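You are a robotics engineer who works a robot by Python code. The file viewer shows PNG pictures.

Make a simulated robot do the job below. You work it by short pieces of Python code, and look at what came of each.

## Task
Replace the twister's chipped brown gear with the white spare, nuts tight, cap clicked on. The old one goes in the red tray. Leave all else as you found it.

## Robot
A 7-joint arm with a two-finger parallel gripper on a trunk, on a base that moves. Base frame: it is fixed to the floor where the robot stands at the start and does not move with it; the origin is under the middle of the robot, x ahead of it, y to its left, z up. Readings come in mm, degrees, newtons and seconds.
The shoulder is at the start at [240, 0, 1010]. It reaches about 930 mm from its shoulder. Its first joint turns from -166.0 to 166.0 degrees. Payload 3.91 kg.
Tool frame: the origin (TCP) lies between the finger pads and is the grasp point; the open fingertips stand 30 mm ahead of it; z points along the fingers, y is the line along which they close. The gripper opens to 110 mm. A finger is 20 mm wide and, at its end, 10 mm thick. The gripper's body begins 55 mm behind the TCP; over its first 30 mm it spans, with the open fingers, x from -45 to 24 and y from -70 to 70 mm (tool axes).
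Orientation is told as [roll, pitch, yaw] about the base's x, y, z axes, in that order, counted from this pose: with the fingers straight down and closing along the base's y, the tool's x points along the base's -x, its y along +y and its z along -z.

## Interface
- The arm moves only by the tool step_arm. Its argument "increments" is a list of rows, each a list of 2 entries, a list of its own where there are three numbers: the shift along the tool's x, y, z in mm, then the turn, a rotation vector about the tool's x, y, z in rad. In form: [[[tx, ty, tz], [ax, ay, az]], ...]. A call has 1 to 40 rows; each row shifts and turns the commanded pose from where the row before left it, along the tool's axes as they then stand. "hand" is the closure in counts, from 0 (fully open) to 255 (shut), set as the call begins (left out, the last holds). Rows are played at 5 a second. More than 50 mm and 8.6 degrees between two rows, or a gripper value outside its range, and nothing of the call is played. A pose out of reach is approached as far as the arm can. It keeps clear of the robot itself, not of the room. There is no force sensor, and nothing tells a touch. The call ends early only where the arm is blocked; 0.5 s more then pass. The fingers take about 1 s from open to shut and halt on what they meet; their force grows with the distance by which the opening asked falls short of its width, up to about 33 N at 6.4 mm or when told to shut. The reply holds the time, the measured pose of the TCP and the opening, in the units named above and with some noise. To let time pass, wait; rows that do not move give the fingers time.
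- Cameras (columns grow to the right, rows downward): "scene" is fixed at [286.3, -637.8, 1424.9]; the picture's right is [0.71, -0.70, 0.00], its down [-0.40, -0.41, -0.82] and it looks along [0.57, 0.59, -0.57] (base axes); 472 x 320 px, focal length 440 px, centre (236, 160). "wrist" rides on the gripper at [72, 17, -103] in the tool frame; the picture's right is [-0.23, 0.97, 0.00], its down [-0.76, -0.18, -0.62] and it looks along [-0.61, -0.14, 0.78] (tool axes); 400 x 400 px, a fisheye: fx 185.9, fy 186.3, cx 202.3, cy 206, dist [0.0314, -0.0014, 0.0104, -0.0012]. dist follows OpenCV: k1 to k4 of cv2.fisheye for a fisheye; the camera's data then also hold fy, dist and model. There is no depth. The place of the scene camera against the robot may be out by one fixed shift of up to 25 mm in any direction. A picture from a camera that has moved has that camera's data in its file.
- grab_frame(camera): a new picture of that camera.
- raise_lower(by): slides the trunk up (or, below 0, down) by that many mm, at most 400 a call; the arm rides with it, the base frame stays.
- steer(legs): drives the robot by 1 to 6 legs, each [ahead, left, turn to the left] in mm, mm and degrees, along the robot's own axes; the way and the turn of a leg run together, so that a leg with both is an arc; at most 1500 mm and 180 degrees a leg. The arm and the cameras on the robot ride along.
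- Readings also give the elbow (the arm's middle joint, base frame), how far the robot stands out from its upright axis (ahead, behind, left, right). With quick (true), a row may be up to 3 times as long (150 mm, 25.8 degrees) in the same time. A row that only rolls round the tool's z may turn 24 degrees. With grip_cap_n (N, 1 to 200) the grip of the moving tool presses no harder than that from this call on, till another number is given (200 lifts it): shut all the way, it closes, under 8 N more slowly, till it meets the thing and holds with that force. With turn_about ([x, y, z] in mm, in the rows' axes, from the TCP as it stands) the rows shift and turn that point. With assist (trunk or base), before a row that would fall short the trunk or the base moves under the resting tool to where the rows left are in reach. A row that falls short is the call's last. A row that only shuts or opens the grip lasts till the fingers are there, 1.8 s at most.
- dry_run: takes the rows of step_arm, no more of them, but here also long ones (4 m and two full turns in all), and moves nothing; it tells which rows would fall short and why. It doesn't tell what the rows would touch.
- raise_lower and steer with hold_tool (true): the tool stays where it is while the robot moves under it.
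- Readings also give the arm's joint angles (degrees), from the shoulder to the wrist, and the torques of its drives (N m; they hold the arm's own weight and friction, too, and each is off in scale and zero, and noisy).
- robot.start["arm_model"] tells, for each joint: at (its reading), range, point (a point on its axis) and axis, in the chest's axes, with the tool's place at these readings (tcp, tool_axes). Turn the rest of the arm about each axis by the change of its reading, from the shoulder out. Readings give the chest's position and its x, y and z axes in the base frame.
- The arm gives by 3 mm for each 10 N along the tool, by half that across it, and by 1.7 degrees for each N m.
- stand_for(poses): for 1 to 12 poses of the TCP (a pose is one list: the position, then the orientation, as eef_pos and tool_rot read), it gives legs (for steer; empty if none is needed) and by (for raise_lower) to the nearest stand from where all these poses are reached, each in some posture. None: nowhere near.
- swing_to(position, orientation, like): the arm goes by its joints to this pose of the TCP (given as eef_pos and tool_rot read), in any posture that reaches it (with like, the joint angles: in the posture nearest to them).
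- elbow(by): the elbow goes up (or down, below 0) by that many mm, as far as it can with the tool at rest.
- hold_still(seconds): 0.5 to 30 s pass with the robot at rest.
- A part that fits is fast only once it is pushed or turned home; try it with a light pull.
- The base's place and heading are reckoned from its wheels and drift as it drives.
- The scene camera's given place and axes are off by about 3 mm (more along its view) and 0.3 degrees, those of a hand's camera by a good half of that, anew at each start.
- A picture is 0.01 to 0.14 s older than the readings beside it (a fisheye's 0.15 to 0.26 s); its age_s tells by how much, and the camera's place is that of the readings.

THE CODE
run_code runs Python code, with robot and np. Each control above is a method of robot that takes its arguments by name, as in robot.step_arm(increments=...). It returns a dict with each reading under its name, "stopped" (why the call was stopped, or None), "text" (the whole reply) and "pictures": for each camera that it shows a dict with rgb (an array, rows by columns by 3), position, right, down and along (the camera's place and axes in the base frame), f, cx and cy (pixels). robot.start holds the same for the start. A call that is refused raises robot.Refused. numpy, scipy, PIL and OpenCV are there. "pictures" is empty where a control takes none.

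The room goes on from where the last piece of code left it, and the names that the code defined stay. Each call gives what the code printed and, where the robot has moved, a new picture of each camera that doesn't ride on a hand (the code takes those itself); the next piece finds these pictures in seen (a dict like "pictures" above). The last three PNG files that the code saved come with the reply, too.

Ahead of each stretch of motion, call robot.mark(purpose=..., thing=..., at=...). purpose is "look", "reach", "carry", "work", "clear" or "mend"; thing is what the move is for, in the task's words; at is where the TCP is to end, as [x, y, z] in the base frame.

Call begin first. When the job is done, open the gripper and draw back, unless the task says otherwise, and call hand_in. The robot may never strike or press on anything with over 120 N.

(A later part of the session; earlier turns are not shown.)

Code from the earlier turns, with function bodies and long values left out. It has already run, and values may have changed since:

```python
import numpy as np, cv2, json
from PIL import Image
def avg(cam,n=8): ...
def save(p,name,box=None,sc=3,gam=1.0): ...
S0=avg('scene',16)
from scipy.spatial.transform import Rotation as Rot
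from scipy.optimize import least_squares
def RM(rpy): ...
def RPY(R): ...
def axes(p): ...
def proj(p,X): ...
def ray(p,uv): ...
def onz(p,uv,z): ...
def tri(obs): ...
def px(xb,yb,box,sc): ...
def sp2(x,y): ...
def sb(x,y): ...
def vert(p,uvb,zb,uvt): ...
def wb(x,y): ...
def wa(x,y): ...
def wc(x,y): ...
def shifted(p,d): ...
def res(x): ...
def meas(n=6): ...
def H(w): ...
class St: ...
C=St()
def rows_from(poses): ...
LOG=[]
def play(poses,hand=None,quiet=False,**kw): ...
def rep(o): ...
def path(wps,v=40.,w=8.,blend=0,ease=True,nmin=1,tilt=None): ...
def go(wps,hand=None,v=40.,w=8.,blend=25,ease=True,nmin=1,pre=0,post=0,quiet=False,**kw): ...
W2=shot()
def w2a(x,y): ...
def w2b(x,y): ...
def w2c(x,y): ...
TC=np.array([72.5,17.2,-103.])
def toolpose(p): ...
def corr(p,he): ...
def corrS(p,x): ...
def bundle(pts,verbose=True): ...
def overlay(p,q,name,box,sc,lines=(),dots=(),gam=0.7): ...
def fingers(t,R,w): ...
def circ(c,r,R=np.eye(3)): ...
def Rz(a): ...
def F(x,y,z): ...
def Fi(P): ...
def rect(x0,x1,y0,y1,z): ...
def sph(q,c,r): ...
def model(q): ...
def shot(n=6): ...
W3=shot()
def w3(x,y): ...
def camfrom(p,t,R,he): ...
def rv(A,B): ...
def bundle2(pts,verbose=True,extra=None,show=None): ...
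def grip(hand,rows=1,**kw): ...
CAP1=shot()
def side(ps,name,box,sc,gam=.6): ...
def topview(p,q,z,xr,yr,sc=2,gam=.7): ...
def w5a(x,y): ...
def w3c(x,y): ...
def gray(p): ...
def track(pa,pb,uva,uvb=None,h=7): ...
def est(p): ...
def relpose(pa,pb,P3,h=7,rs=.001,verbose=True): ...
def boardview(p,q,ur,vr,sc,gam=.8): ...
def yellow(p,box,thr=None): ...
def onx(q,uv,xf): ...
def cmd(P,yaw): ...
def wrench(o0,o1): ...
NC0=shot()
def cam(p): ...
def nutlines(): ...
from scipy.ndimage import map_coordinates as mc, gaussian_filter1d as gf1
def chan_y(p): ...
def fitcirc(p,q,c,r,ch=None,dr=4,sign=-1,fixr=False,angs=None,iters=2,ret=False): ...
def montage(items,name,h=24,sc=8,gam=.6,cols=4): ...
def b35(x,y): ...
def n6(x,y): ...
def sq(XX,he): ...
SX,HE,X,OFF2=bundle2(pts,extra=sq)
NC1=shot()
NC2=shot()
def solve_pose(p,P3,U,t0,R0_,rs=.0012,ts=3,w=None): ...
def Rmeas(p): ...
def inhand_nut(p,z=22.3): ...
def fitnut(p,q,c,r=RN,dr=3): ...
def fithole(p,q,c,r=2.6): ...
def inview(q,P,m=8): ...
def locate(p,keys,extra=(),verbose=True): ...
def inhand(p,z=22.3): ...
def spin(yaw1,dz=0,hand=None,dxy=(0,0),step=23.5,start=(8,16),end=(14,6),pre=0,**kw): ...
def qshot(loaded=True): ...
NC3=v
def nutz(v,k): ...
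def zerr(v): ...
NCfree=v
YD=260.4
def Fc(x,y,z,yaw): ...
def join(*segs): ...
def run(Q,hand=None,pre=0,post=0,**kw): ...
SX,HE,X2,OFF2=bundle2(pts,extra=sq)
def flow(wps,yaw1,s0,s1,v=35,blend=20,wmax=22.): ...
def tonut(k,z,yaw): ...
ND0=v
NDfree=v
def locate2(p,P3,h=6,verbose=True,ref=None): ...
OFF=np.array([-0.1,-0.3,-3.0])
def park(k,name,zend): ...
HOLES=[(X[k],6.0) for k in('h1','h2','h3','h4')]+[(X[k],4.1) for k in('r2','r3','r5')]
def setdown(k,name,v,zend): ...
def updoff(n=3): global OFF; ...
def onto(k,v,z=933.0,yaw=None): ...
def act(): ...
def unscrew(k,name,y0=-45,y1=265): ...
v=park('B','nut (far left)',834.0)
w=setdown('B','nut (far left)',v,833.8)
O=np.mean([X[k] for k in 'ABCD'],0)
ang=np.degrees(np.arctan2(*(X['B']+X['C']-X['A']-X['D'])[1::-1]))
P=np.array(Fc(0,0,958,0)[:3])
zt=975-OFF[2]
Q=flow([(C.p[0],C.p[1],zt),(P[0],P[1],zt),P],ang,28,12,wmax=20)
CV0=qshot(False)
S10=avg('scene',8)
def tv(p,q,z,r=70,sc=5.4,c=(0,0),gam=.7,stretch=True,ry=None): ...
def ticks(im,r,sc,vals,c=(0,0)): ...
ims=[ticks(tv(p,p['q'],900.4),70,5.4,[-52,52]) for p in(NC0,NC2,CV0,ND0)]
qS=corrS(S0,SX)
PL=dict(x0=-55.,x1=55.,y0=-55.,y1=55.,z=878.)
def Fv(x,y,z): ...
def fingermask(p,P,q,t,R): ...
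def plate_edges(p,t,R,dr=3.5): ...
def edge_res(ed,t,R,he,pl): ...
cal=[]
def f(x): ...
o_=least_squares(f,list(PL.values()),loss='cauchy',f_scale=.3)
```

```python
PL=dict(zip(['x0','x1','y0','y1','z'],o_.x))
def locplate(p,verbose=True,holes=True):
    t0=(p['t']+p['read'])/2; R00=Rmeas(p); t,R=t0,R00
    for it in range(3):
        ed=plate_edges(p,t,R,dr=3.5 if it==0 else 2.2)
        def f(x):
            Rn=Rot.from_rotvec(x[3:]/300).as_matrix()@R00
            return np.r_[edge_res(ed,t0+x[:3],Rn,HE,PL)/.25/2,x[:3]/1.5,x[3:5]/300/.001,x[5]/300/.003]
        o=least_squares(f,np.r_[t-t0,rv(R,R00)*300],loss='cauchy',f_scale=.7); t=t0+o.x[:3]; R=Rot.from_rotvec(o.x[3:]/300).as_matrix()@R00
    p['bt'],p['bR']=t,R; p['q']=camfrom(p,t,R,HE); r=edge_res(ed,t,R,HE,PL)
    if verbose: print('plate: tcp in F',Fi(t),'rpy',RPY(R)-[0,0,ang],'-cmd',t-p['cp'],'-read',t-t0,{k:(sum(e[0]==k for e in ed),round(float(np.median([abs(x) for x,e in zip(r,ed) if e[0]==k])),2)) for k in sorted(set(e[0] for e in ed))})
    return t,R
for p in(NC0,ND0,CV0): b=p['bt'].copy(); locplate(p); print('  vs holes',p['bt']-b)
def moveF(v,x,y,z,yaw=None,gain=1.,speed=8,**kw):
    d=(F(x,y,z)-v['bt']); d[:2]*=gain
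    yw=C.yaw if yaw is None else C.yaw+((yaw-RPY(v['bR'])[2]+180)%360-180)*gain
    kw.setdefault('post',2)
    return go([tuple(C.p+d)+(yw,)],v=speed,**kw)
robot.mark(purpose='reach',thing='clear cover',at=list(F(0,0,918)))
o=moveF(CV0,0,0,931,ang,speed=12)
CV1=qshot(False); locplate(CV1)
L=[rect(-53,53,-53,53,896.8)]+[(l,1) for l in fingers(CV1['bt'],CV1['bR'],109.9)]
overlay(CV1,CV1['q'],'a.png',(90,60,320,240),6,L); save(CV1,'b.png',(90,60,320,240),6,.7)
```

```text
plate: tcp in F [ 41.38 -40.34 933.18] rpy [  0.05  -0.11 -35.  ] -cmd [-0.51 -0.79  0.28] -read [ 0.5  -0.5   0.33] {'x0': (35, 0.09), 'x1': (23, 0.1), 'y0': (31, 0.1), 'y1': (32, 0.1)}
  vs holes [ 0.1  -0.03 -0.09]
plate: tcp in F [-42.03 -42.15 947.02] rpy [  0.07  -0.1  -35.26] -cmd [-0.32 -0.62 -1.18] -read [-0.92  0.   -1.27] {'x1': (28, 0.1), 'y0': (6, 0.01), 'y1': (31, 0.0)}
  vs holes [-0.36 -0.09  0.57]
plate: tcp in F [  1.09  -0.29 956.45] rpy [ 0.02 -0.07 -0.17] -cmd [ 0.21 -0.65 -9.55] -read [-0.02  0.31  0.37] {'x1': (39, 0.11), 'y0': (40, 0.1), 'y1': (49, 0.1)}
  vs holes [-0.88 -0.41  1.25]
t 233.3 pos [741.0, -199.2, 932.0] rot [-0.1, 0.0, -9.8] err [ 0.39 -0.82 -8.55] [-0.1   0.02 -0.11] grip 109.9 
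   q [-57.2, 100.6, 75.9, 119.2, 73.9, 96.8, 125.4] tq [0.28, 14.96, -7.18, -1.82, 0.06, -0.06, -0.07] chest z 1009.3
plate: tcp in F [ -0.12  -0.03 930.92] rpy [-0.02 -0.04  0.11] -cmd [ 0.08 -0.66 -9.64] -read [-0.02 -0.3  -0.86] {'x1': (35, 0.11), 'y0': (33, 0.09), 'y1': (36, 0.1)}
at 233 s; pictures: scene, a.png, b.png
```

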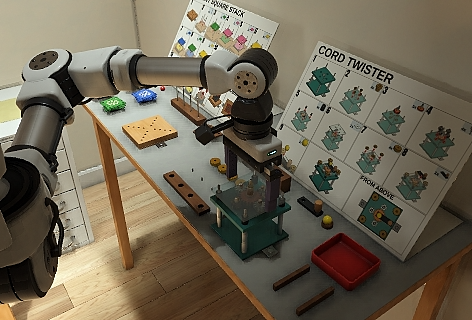

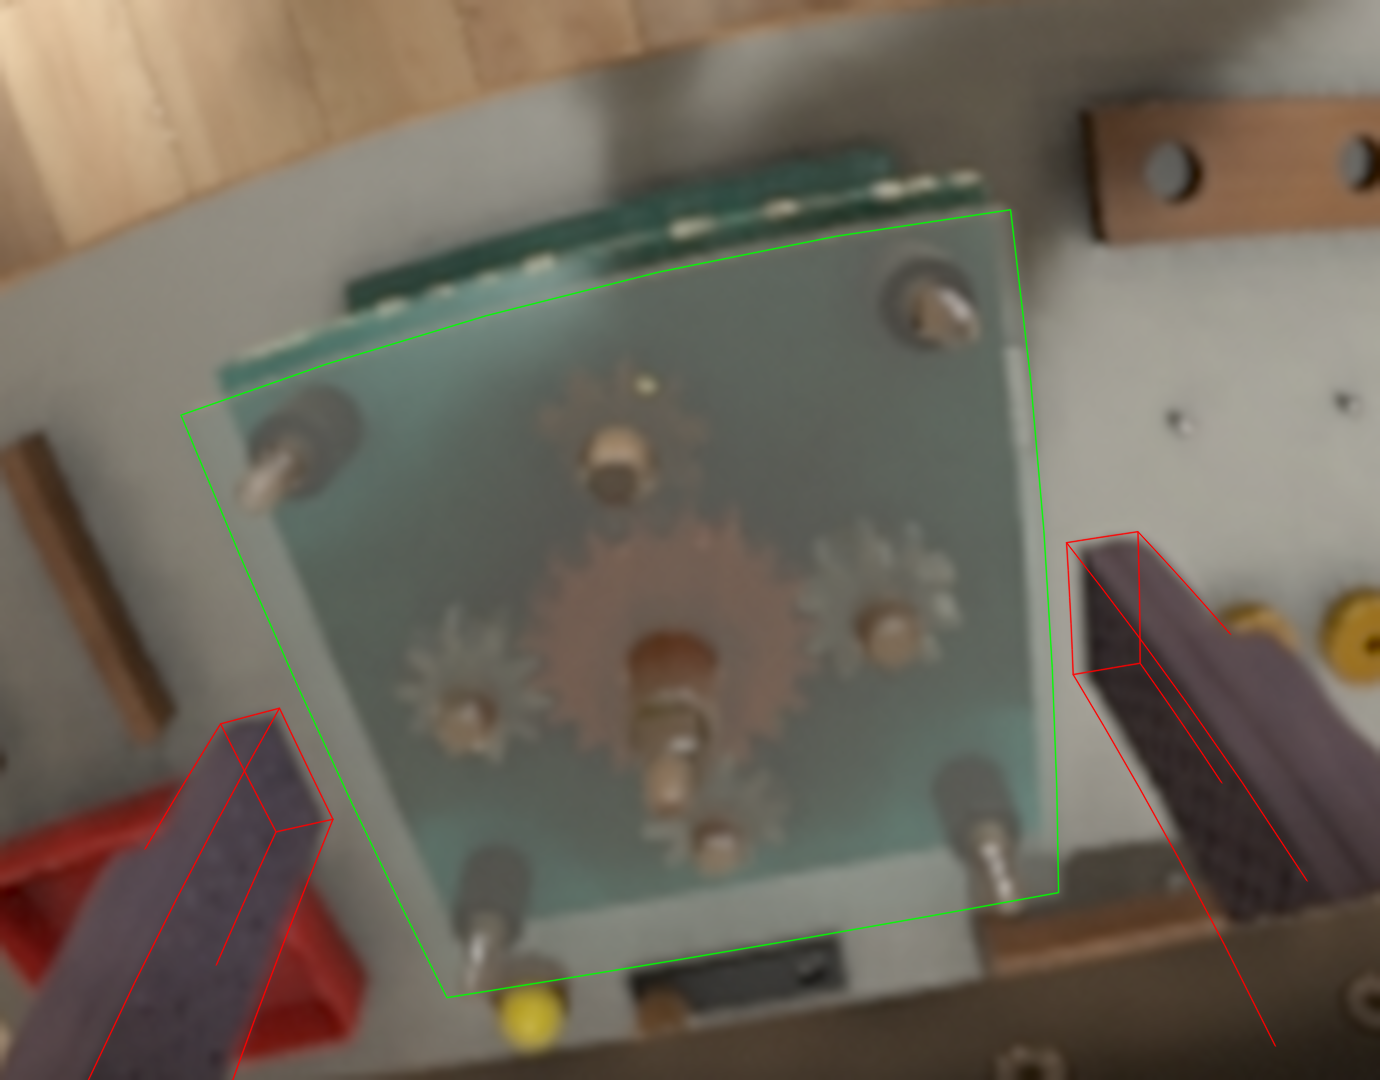

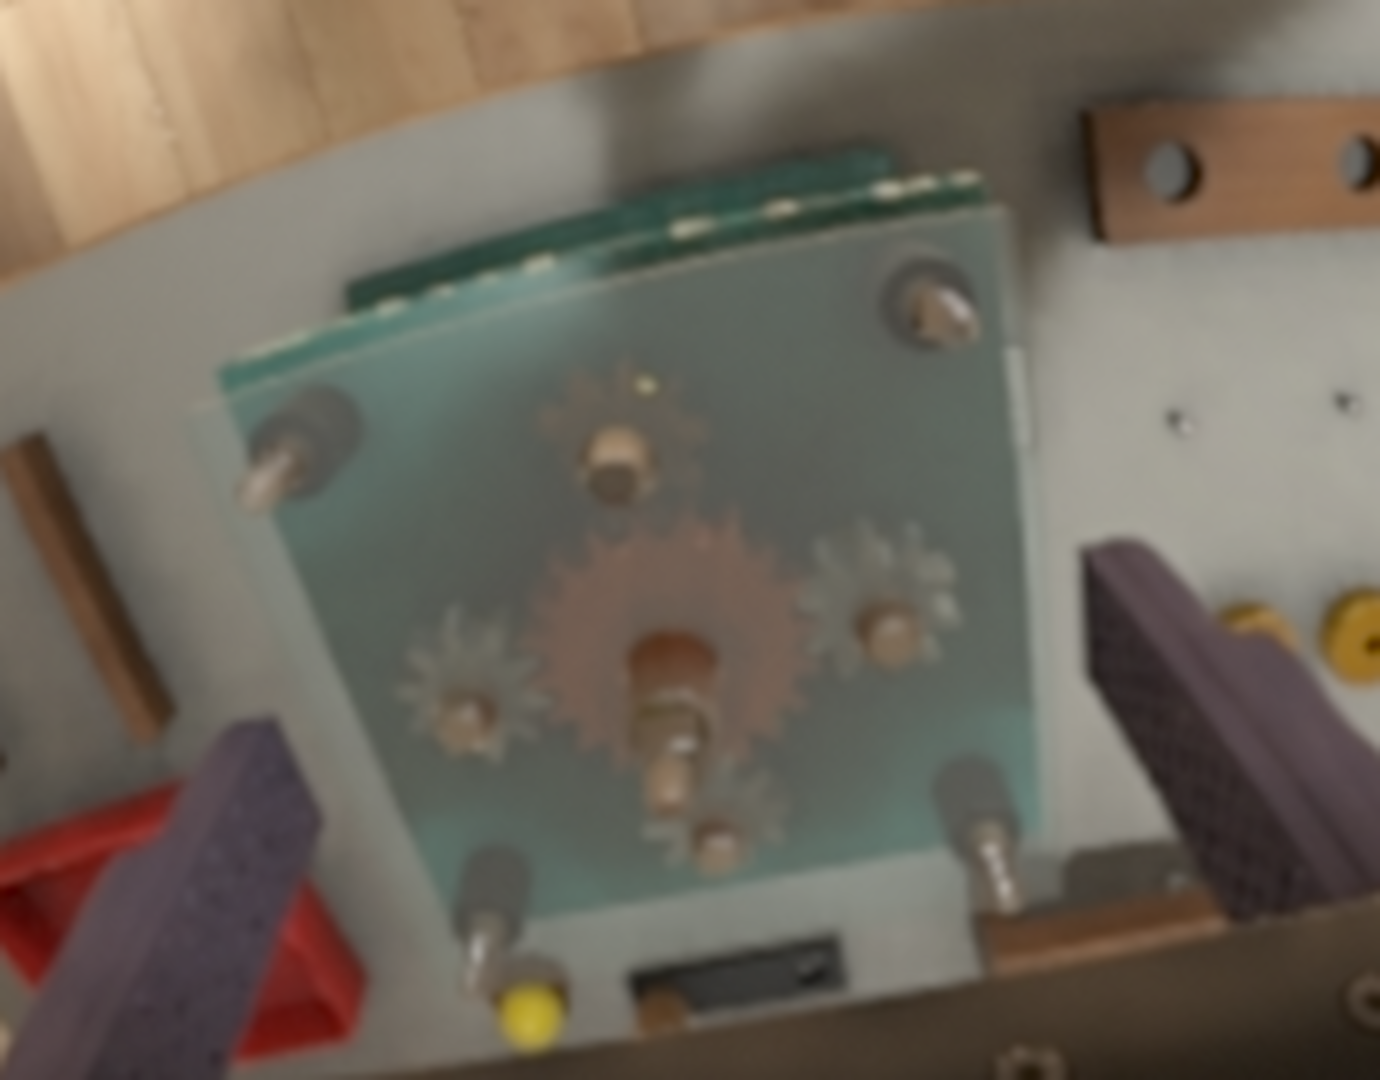

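```python
o=moveF(CV1,0,0,918,ang,speed=6)
CV2=qshot(False); locplate(CV2)
if abs(Fi(CV2['bt'])[1])<.7 and CV2['bt'][2]<919.2:
    o=grip(255,rows=2)
    CV3=qshot(); locplate(CV3); print(wrench(LOG[-2][2],LOG[-1][2]))
    save(CV3,'b.png',(80,50,330,240),6,.7)
```

```text
t 234.6 pos [739.7, -197.9, 917.6] rot [-0.1, 0.0, -9.8] err [ -1.03   0.47 -10.04] [-0.1   0.02  0.  ] grip 109.9 
   q [-57.3, 99.7, 77.3, 119.8, 75.4, 95.9, 125.4] tq [0.2, 14.35, -7.11, -1.87, 0.08, -0.11, -0.08] chest z 1009.3
plate: tcp in F [ -0.1    1.21 918.2 ] rpy [-0.03 -0.03  0.08] -cmd [ 0.2   0.55 -9.44] -read [0.77 0.41 0.31] {'x1': (33, 0.2), 'y0': (21, 0.1), 'y1': (25, 0.1)}
at 235 s; pictures: scene
```

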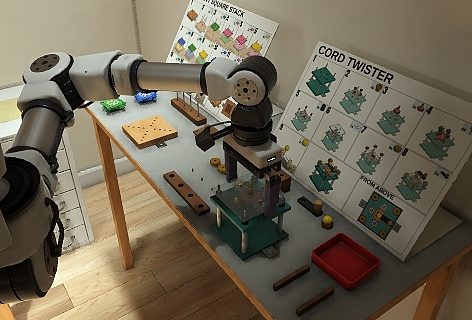

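```python
o=moveF(CV2,0,0,918,None,ease=False,post=2)
CV2b=qshot(False); locplate(CV2b)
if abs(Fi(CV2b['bt'])[1])<.7 and CV2b['bt'][2]<919.2:
    o=grip(255,rows=2)
    CV3=qshot(); locplate(CV3); print(wrench(LOG[-2][2],LOG[-1][2]))
    save(CV3,'b.png',(80,50,330,240),6,.7)
```

```text
t 235.3 pos [741.0, -198.2, 918.7] rot [-0.1, 0.0, -9.9] err [ 0.38  1.38 -8.74] [-0.1   0.02 -0.1 ] grip 109.9 
   q [-57.3, 99.7, 77.3, 120.0, 75.3, 95.9, 125.2] tq [0.04, 15.16, -7.17, -1.77, 0.06, -0.1, -0.06] chest z 1009.3
plate: tcp in F [ -0.29  -0.12 918.01] rpy [-0.04 -0.05 -0.  ] -cmd [-0.11  0.48 -9.43] -read [-0.2  -0.4  -0.51] {'x1': (33, 0.2), 'y0': (19, 0.02), 'y1': (23, 0.11)}
t 236.5 pos [740.3, -199.5, 918.4] rot [-0.1, 0.0, -9.9] err [-0.32  0.08 -9.04] [-0.1   0.02 -0.1 ] grip 104.9 
   q [-57.1, 99.7, 77.3, 119.8, 75.3, 95.9, 125.2] tq [0.13, 14.8, -7.19, -1.67, 0.08, -0.08, -0.07] chest z 1009.3
plate: tcp in F [  0.32  -0.51 918.19] rpy [-0.06 -0.08  0.02] -cmd [ 0.43 -0.01 -9.25] -read [0.06 0.3  0.1 ] {'x1': (32, 0.11), 'y0': (21, 0.1), 'y1': (18, 0.1)}
[ 0.09 -0.36 -0.02  0.1   0.02  0.02 -0.01]
at 237 s; pictures: scene, b.png
```

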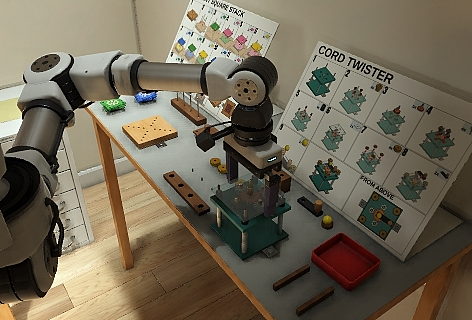

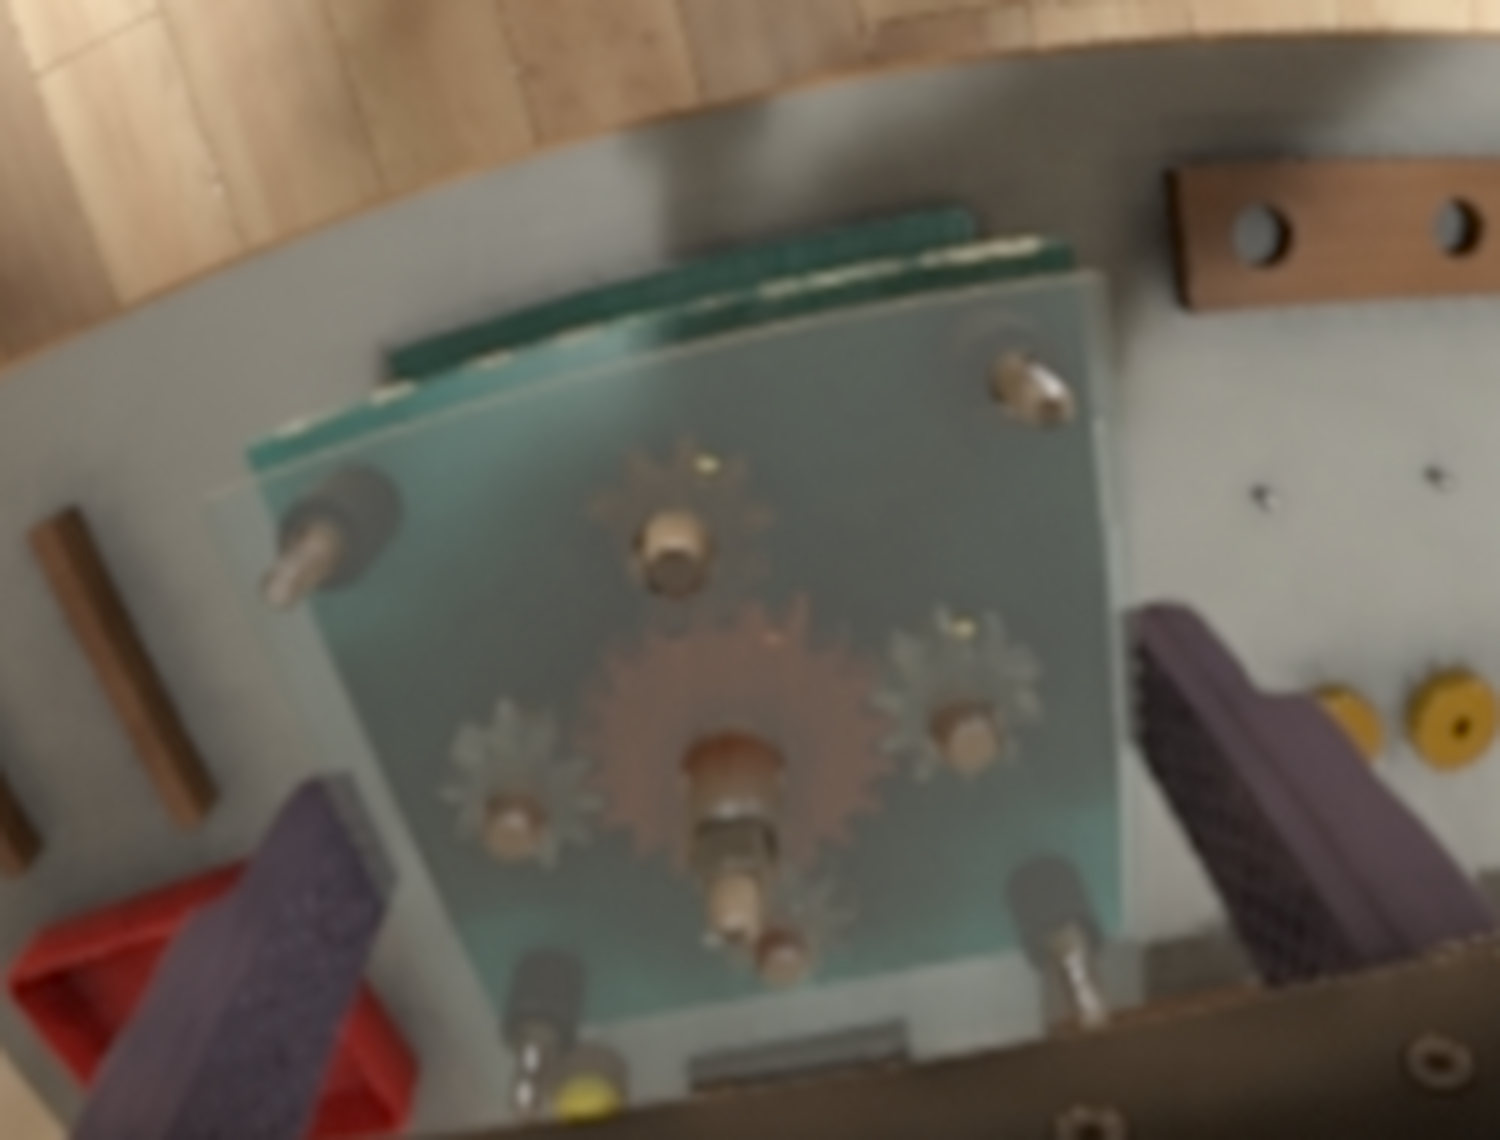

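```python
robot.mark(purpose='carry',thing='clear cover',at=list(F(-10,-171,836)))
o=go([(C.p[0],C.p[1],C.p[2]+9,C.yaw)],v=2.5,post=2)
CV4=qshot(); locplate(CV4); print(wrench(LOG[-2][2],LOG[-1][2]))
save(CV4,'b.png',(80,50,330,240),6,.7)
S11=avg('scene',8); side([S10,S11],'a.png',(205,160,297,230),8,.7)
```

```text
t 238.2 pos [740.7, -199.1, 928.0] rot [-0.1, 0.0, -9.9] err [ 0.08  0.48 -8.44] [-0.1   0.02 -0.1 ] grip 104.9 
   q [-57.2, 100.3, 76.3, 119.4, 74.3, 96.5, 125.4] tq [0.45, 15.12, -7.57, -2.14, 0.03, -0.08, -0.11] chest z 1009.3
plate: tcp in F [ -0.25   0.1  926.52] rpy [-0.04 -0.04  0.01] -cmd [-0.03  0.69 -9.92] -read [-0.18  0.22 -1.55] {'x1': (33, 0.1), 'y0': (25, 0.1), 'y1': (22, 0.11)}
[ 0.32  0.32 -0.38 -0.47 -0.05  0.   -0.04]
at 238 s; pictures: scene, b.png, a.png
```

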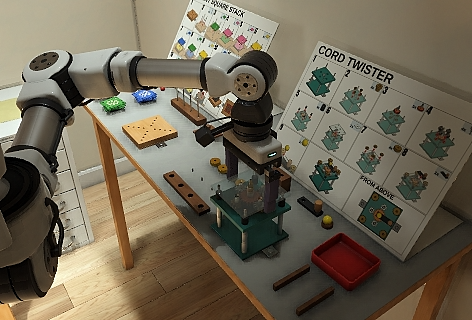

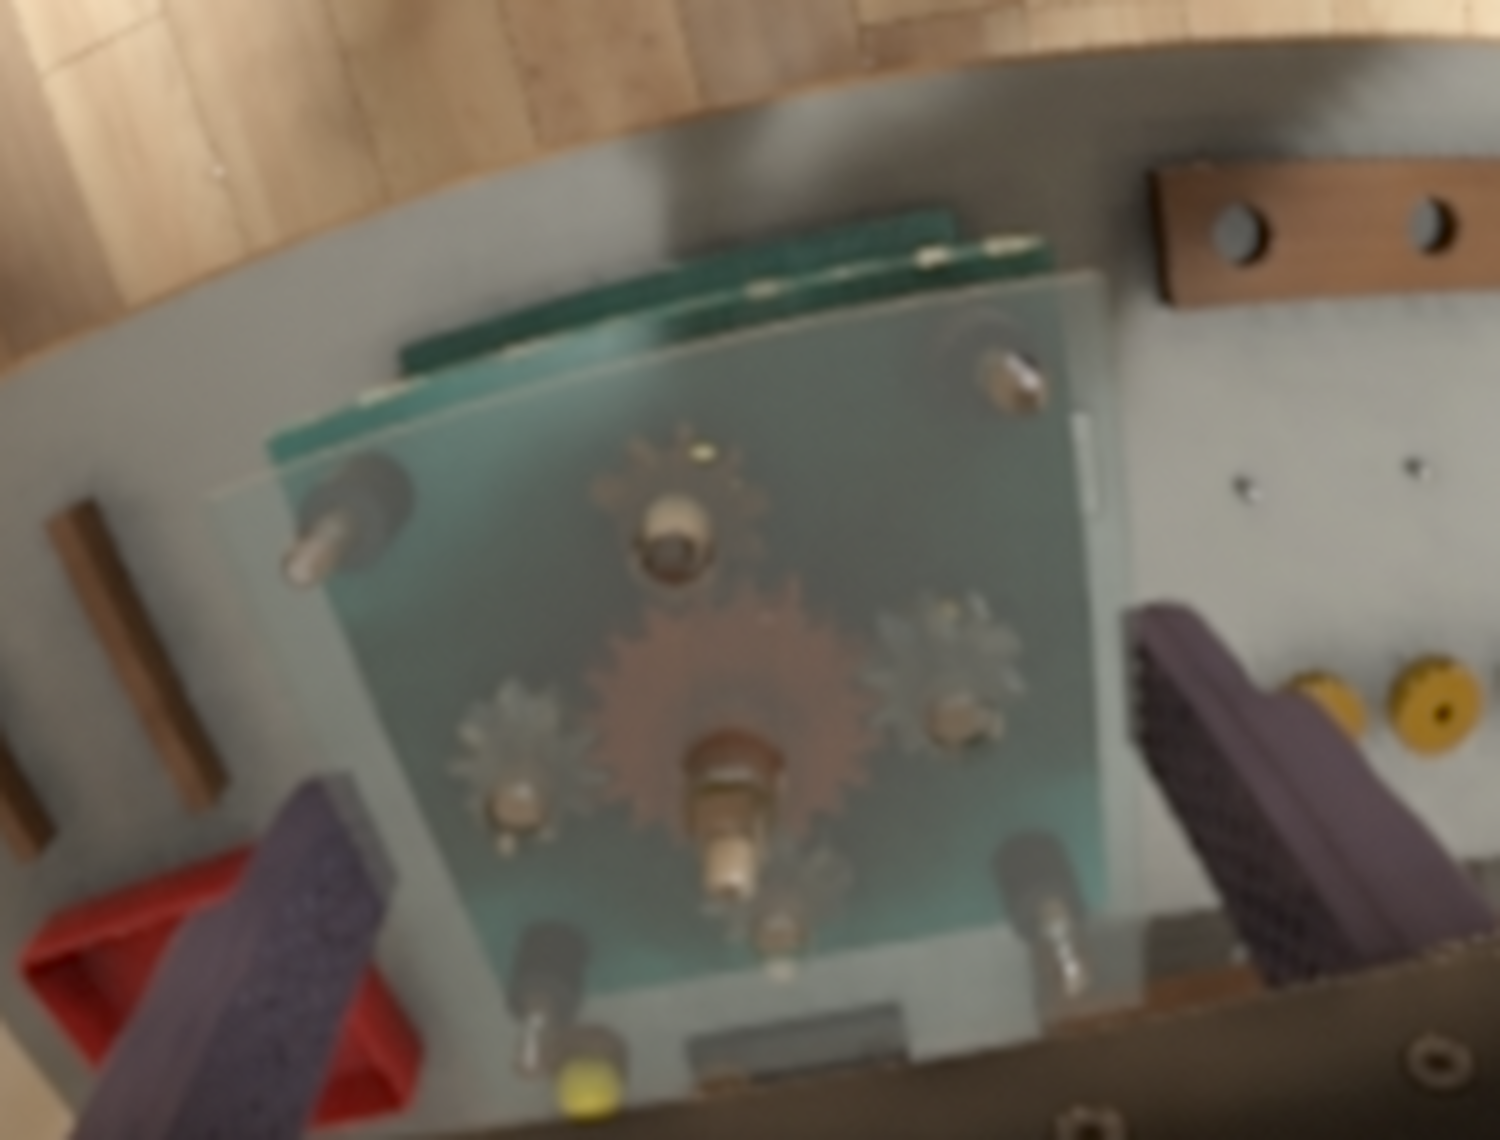

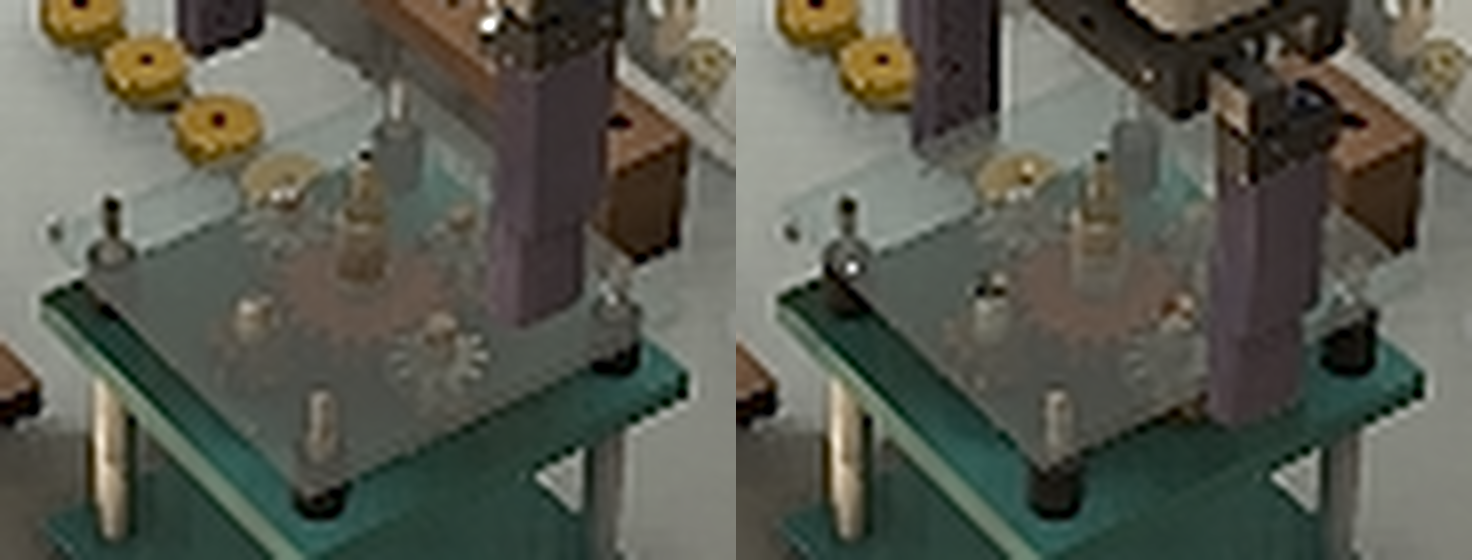

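```python
for k in['rail1a','rail1b','rail2a','rail2b']: print(k,Fi(X[k]))
def setoff(v):
    global OFF
    OFF=v['bt']-v['cp']; print('OFF',OFF)
setoff(CV4); YC=C.yaw
RX,RY=-15,-169.5
wp=[Fc(0,0,975,YC),Fc(RX,RY,975,YC),Fc(RX,RY,846,YC)]
o=run(join(([(C.p[0],C.p[1],C.p[2]+12,YC)],4,0,False),([(C.p[0],C.p[1],C.p[2]+32,YC)],9,0,False),(wp,26,14,True)),post=2)
CV5=qshot(False); print(Fi((CV5['t']+CV5['read'])/2))
save(CV5,'b.png',(40,20,400,250),4,.7)
S12=avg('scene',12); save(S12,'a.png',(205,160,297,230),15,.7)
```

```text
rail1a [ -48.88 -139.39  811.63]
rail1b [  30.49 -138.92  811.28]
rail2a [ -48.86 -198.78  810.21]
rail2b [  30.52 -198.9   811.98]
OFF [-0.03  0.69 -9.92]
t 242.9 pos [696.7, -364.9, 846.1] rot [-0.1, 0.0, -9.9] err [-0.36 -0.75 -9.82] [-0.1   0.02 -0.1 ] grip 104.9 
   q [-33.1, 101.2, 89.5, 121.7, 80.3, 84.5, 101.6] tq [0.03, 15.64, -7.75, -1.32, -0.02, 0.01, -0.08] chest z 1009.8
[ -15.28 -170.84  846.34]
at 243 s; pictures: scene, b.png, a.png
```

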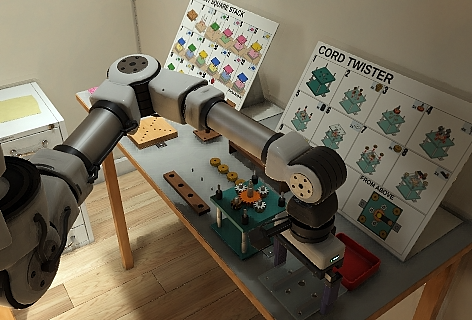

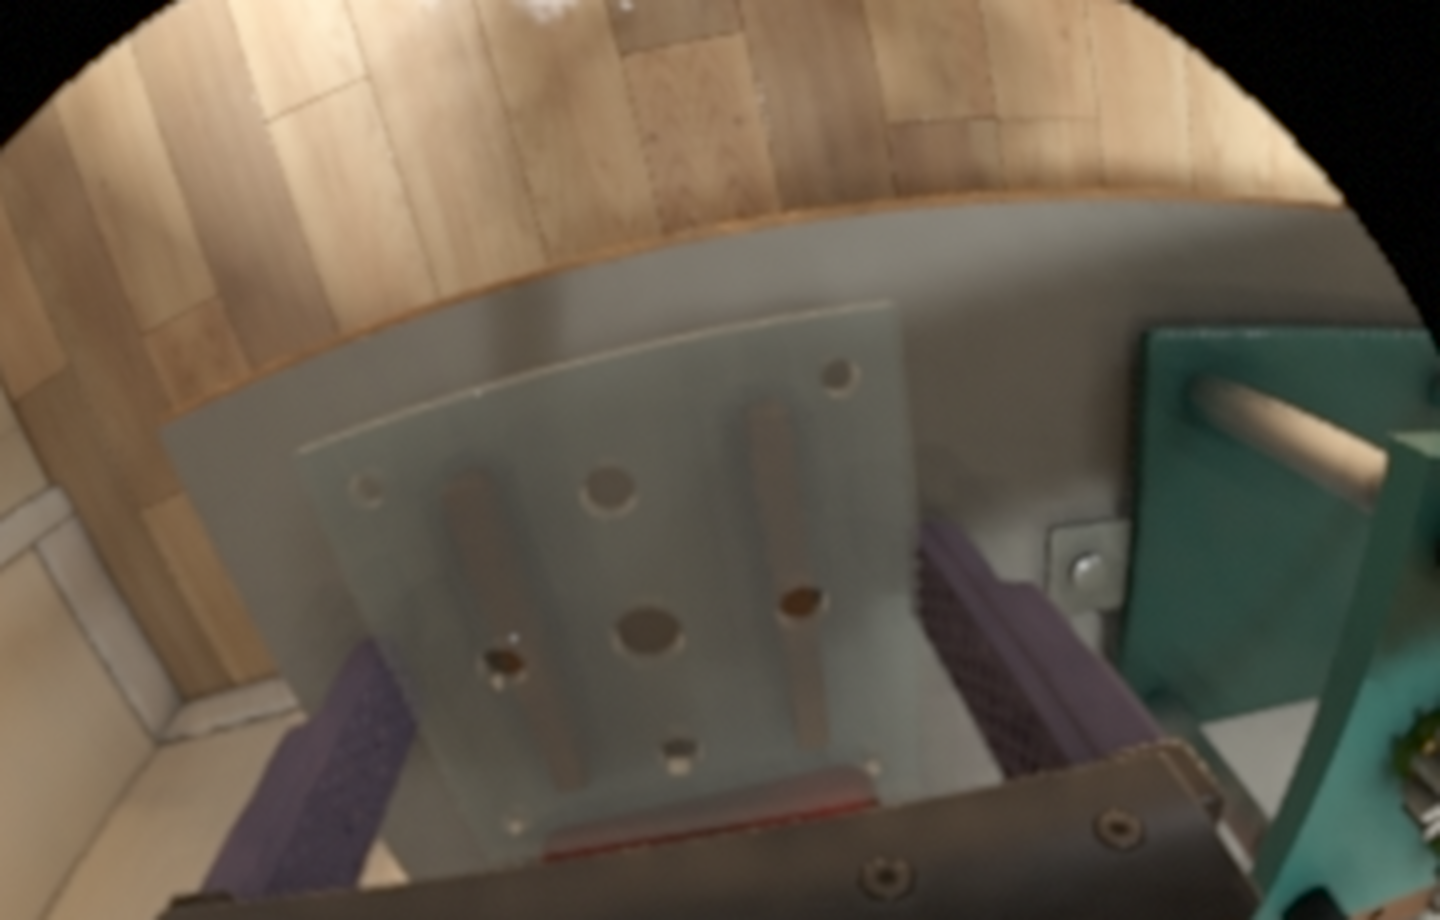

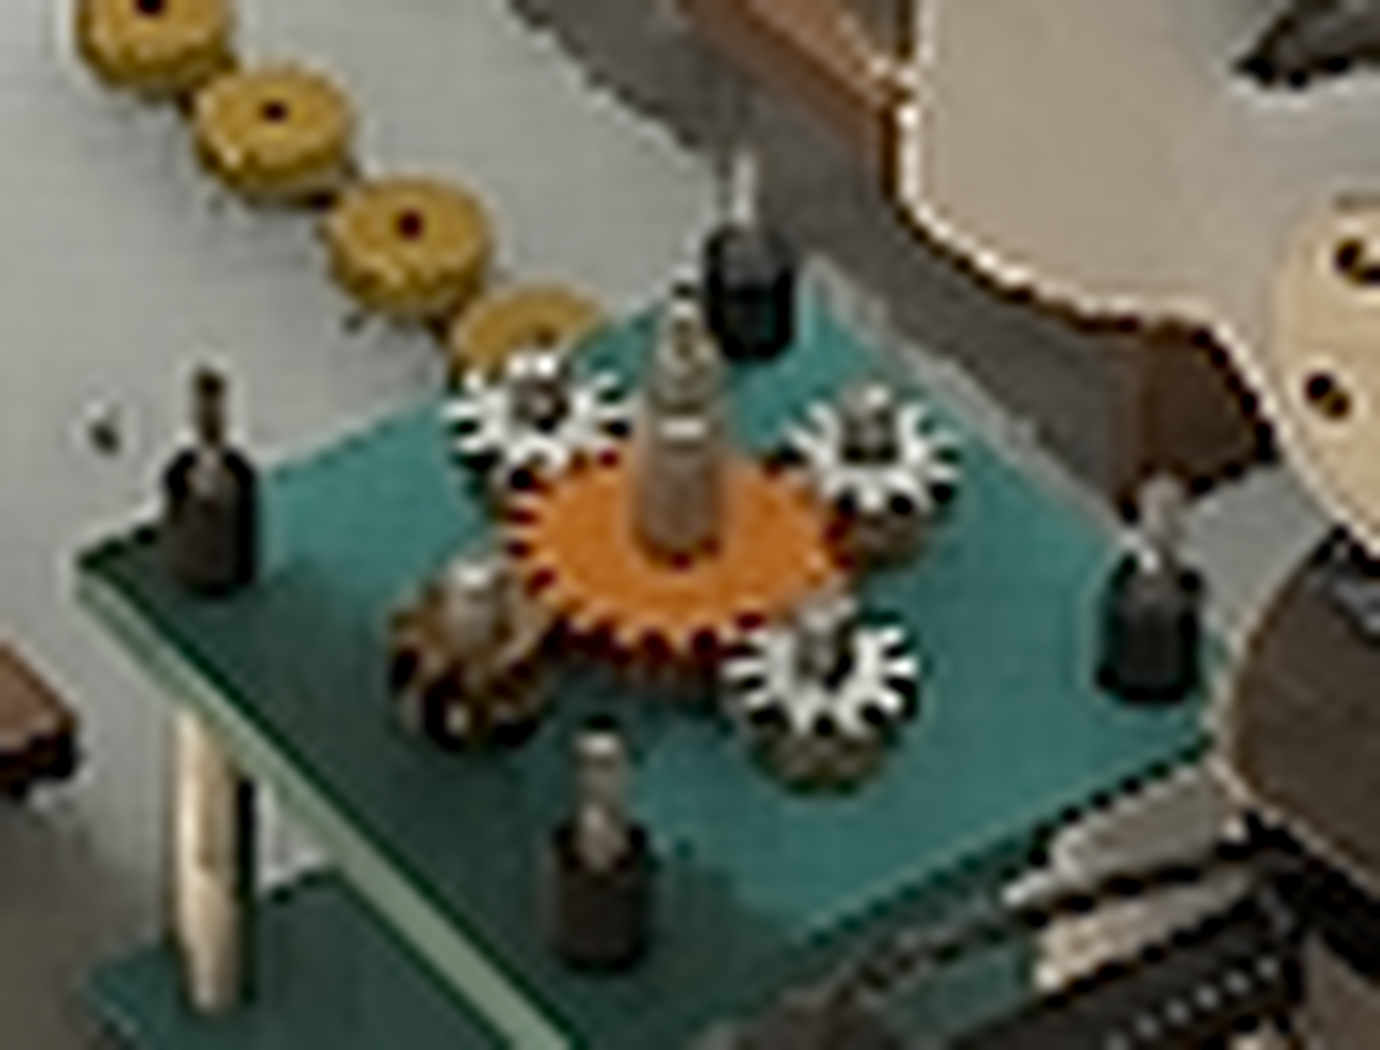

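```python
o=go([(C.p[0],C.p[1]+.7,C.p[2]-10.3,C.yaw)],v=4,post=2)
CV6=qshot(); print(Fi((CV6['t']+CV6['read'])/2),wrench(LOG[-2][2],LOG[-1][2]))
LM=[X['screw'],F(-55,-55,805),F(-42,-42,806),F(55,-55,805),F(-55,-55,877),F(-85,-268,801),X['tabC']]
CV5['bt']=(CV5['t']+CV5['read'])/2; CV5['bR']=Rmeas(CV5)
print(relpose(CV5,CV6,LM,h=7)[0])
side([CV5,CV6],'a.png',(100,80,290,240),4,.7)
```

```text
t 244.4 pos [697.7, -364.0, 839.7] rot [-0.1, 0.0, -9.9] err [ 0.64 -0.55 -5.92] [-0.1   0.02 -0.1 ] grip 104.9 
   q [-33.1, 100.7, 90.5, 121.8, 81.3, 83.9, 101.6] tq [0.59, 13.64, -5.2, -0.66, -0.05, -0.16, -0.05] chest z 1010.0
[ -14.2  -169.18  839.76] [ 0.56 -2.    2.55  0.66 -0.03 -0.17  0.03]
actual minus commanded motion [ 0.49 -0.29  3.45] rot deg [-0.01 -0.01  0.02] resid px [-0.04 -0.06  0.04  0.   -0.39 -0.09  0.47  0.97] match [0.22 0.14 0.16 1.12 0.68 0.85 0.19]
[ 697.01 -364.32  839.49]
at 244 s; pictures: scene, a.png
```

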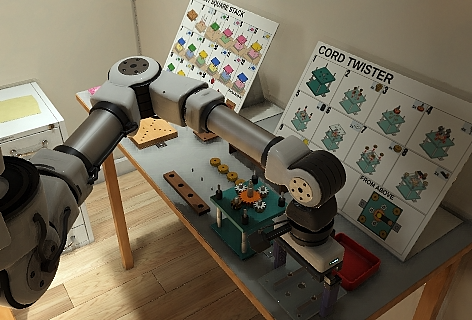

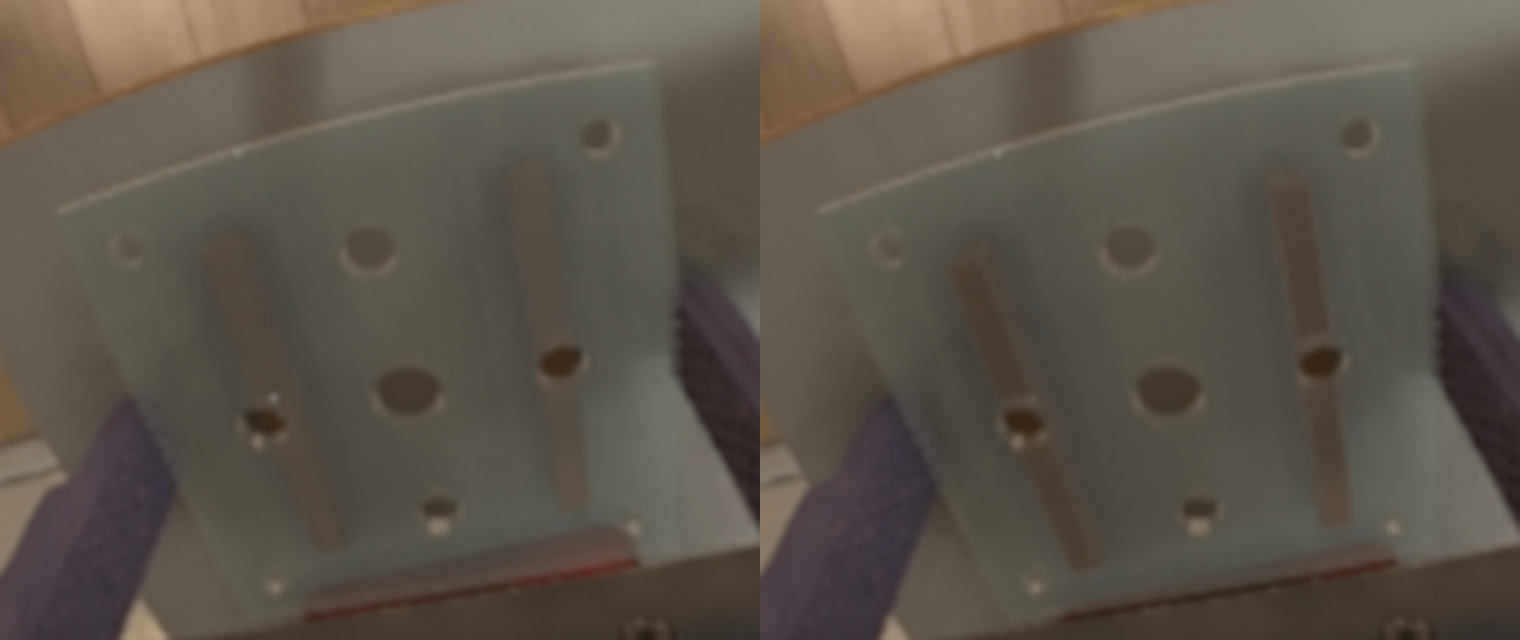

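```python
robot.mark(purpose='clear',thing='clear cover',at=list(F(RX,RY,875)))
o=go([(C.p[0],C.p[1],C.p[2]+3.2,C.yaw)],ease=False,post=1)
CV7=qshot(); coverP=(CV7['t']+CV7['read'])/2
o=grip(0)
CV8=qshot(False); print(coverP,(CV8['t']+CV8['read'])/2)
print('cover shift px',[np.round(track(CV7,CV8,uv,h=8)[0]-uv,2) for uv in[px(370,250,(100,80),4),px(408,392,(100,80),4),px(598,136,(100,80),4),px(127,247,(100,80),4)]])
o=go([(C.p[0],C.p[1],C.p[2]+25,C.yaw)],v=14,ease=False)
OFF=np.array([0.1,0,-9.5])
robot.mark(purpose='reach',thing='chipped brown gear',at=list(F(-30,0,915)))
o=go([Fc(RX,RY,968,YC),Fc(-32,0,968,YC),Fc(-32,0,940,YC)],hand=H(36),v=30,blend=18,post=2)
G0=qshot(False); locplate(G0)
save(G0,'b.png',(110,90,300,230),7,.7)
```

```text
t 244.9 pos [697.3, -363.5, 839.3] rot [-0.1, -0.1, -9.9] err [ 0.24 -0.05 -9.52] [-0.12 -0.08 -0.1 ] grip 104.9 
   q [-33.3, 100.8, 90.4, 122.0, 81.2, 83.9, 101.5] tq [0.59, 14.77, -7.06, -1.21, 0.04, 0.02, -0.06] chest z 1009.7
t 245.7 pos [697.4, -363.5, 839.3] rot [-0.1, 0.0, -9.8] err [ 0.34 -0.05 -9.52] [-0.1   0.02  0.  ] grip 110.2 
   q [-33.2, 100.7, 90.4, 122.0, 81.2, 83.9, 101.5] tq [0.04, 15.32, -7.33, -1.15, 0.03, -0.08, -0.07] chest z 1009.8
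[ 697.16 -363.77  838.95] [ 697.29 -363.84  838.98]
cover shift px [array([-0.22,  0.56]), array([-0.16,  0.47]), array([-0.3 ,  0.59]), array([-0.17,  0.52])]
t 246.6 pos [697.0, -364.7, 865.1] rot [-0.1, -0.1, -9.8] err [-0.06 -1.25 -8.72] [-0.12 -0.08  0.  ] grip 110.2 
   q [-33.3, 102.5, 87.3, 121.3, 78.1, 85.7, 101.9] tq [0.17, 14.27, -7.05, -1.82, 0.0, -0.01, 0.02] chest z 1009.8
t 249.5 pos [708.5, -193.2, 938.7] rot [-0.1, 0.0, -9.9] err [ -0.69   0.35 -10.8 ] [-0.1   0.02 -0.1 ] grip 36.2 
   q [-60.5, 100.3, 73.2, 124.8, 72.0, 97.5, 122.7] tq [0.55, 14.49, -6.85, -1.91, 0.01, -0.05, -0.12] chest z 1013.6
plate: tcp in F [-32.87  -0.06 940.34] rpy [-0.05 -0.05 -0.05] -cmd [-0.77  0.09 -9.16] -read [-0.03 -0.18  1.17] {'y0': (5, 0.1), 'y1': (27, 0.19)}
at 250 s; pictures: scene, b.png
```

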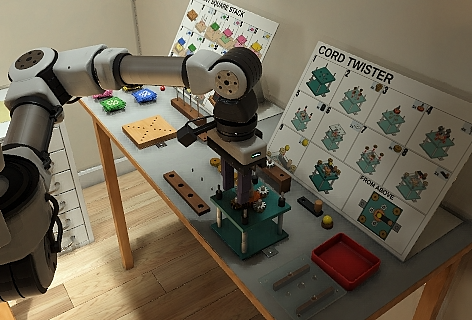

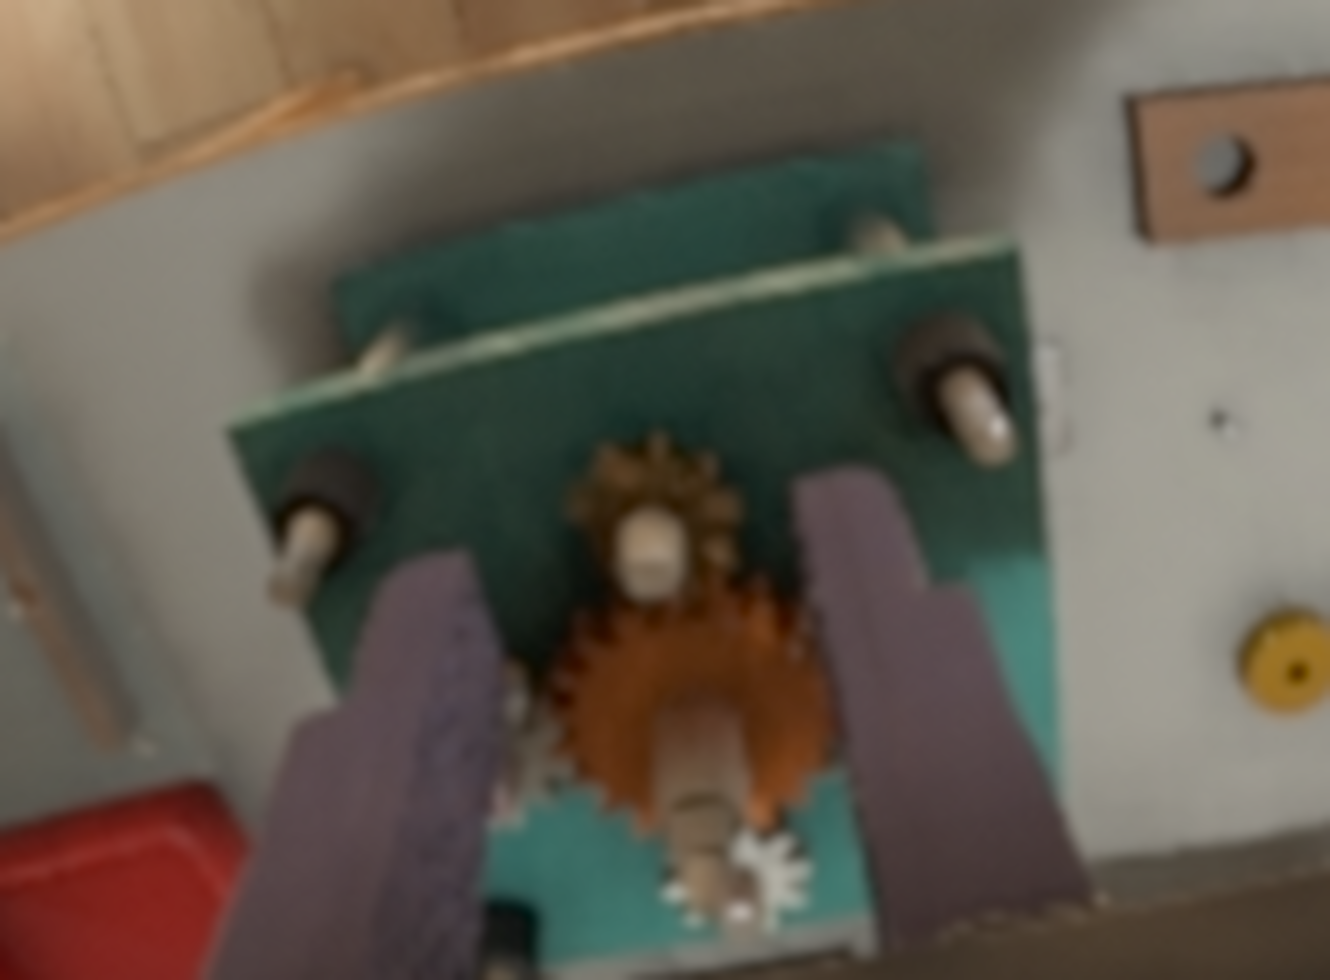

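```python
def gearpoly(c,z,N,ro,ri,ph):
    P=[]
    for i in range(N):
        a=ph+360/N*i; p_=360/N
        for da,r in[(-.3*p_,ri),(-.1*p_,ro),(.1*p_,ro),(.3*p_,ri)]: P.append(F(c[0]+r*np.cos(np.radians(a+da)),c[1]+r*np.sin(np.radians(a+da)),z))
    return P+[P[0]]
def teeth(p,q,c,z,rs,Ns,ch=None,angs=None):
    g=np.asarray(p['rgb'],np.float32)[...,0] if ch is None else ch
    A=np.radians(np.arange(0,360,2.) if angs is None else angs); v=0
    for r in rs:
        uv=proj(q,Fv(c[0]+r*np.cos(A),c[1]+r*np.sin(A),z))-.5; v=v+mc(g,[uv[:,1],uv[:,0]],order=3,mode='nearest')
    v=v/len(rs); v=v-gf1(v,12,mode='wrap' if angs is None else 'nearest'); out={}
    for N_ in Ns:
        s_=np.mean(v*np.exp(1j*N_*A)); out[N_]=(round(float(abs(s_)),2),round(float(np.degrees(np.angle(s_))/N_),1))
    return out
locate(NC0,'ABD',verbose=False); locplate(NDfree)
def fitgear(p,c0,z,N_,rs):
    best=max(((teeth(p,p['q'],(c0[0]+dx,c0[1]+dy),z,rs,[N_])[N_],dx,dy) for dx in np.arange(-2,2.1,.25) for dy in np.arange(-2,2.1,.25)))
    return best
for n,c,rs,Ns in[('sun',(0,0),[19,20],range(20,27)),('L',(0,29.7),[9,10],range(9,15)),('R',(0,-29.7),[9,10],range(9,15)),('far',(29.7,0),[9,10],range(9,15)),('brown',(-29.7,0),[9,10],range(9,15))]:
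    print(n,teeth(NC0,NC0['q'],c,890,rs,Ns))
ims=[tv(p,p['q'],890,r=45,sc=8.4) for p in(NC0,G0)]
for im in ims:
    for c,r in[((0,0),21.5),((-29.7,0),11.5),((0,29.7),11.5),((0,-29.7),11.5),((29.7,0),11.5)]: cv2.circle(im,(int((45-c[1])*8.4),int((45-c[0])*8.4)),int(r*8.4),(255,0,0),1)
Image.fromarray(np.concatenate(ims,1)).save('a.png')
L=[circ(F(0,0,890),21.5)]+[circ(F(*c,890),11.5) for c in[(-29.7,0),(0,29.7),(0,-29.7),(29.7,0)]]+[(circ(F(*c,899.3),3.5),1) for c in[(-29.7,0),(0,29.7),(0,-29.7),(29.7,0)]]+[(circ(F(*c,881),11.5),2) for c in[(-29.7,0),(0,-29.7)]]
overlay(S12,qS,'b.png',(225,175,275,215),26,L)
```

```text
plate: tcp in F [-42.57 -41.54 936.09] rpy [  0.05   0.06 -90.3 ] -cmd [-0.53  0.06 -3.07] -read [ 0.21 -0.27 -0.94] {'x0': (27, 0.1), 'x1': (37, 0.1), 'y0': (17, 0.09), 'y1': (36, 0.19)}
sun {20: (3.52, -0.2), 21: (0.24, -4.7), 22: (0.17, -5.9), 23: (0.38, 6.2), 24: (0.88, 6.9), 25: (0.51, -7.1), 26: (0.24, 1.9)}
L {9: (0.24, -19.3), 10: (5.34, -0.1), 11: (1.72, 9.9), 12: (0.14, 2.6), 13: (0.43, -9.2), 14: (0.3, -8.8)}
R {9: (1.16, -15.4), 10: (3.45, 0.5), 11: (2.83, -8.8), 12: (1.2, 7.9), 13: (0.26, 1.3), 14: (0.27, -10.4)}
far {9: (0.26, -8.4), 10: (3.01, 17.3), 11: (1.11, 14.4), 12: (0.47, -2.9), 13: (0.24, -1.8), 14: (0.33, 8.0)}
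brown {9: (0.24, 15.8), 10: (1.4, -10.0), 11: (2.28, 1.4), 12: (0.38, 14.5), 13: (0.71, -2.6), 14: (0.62, 0.1)}
at 250 s; pictures: a.png, b.png
```

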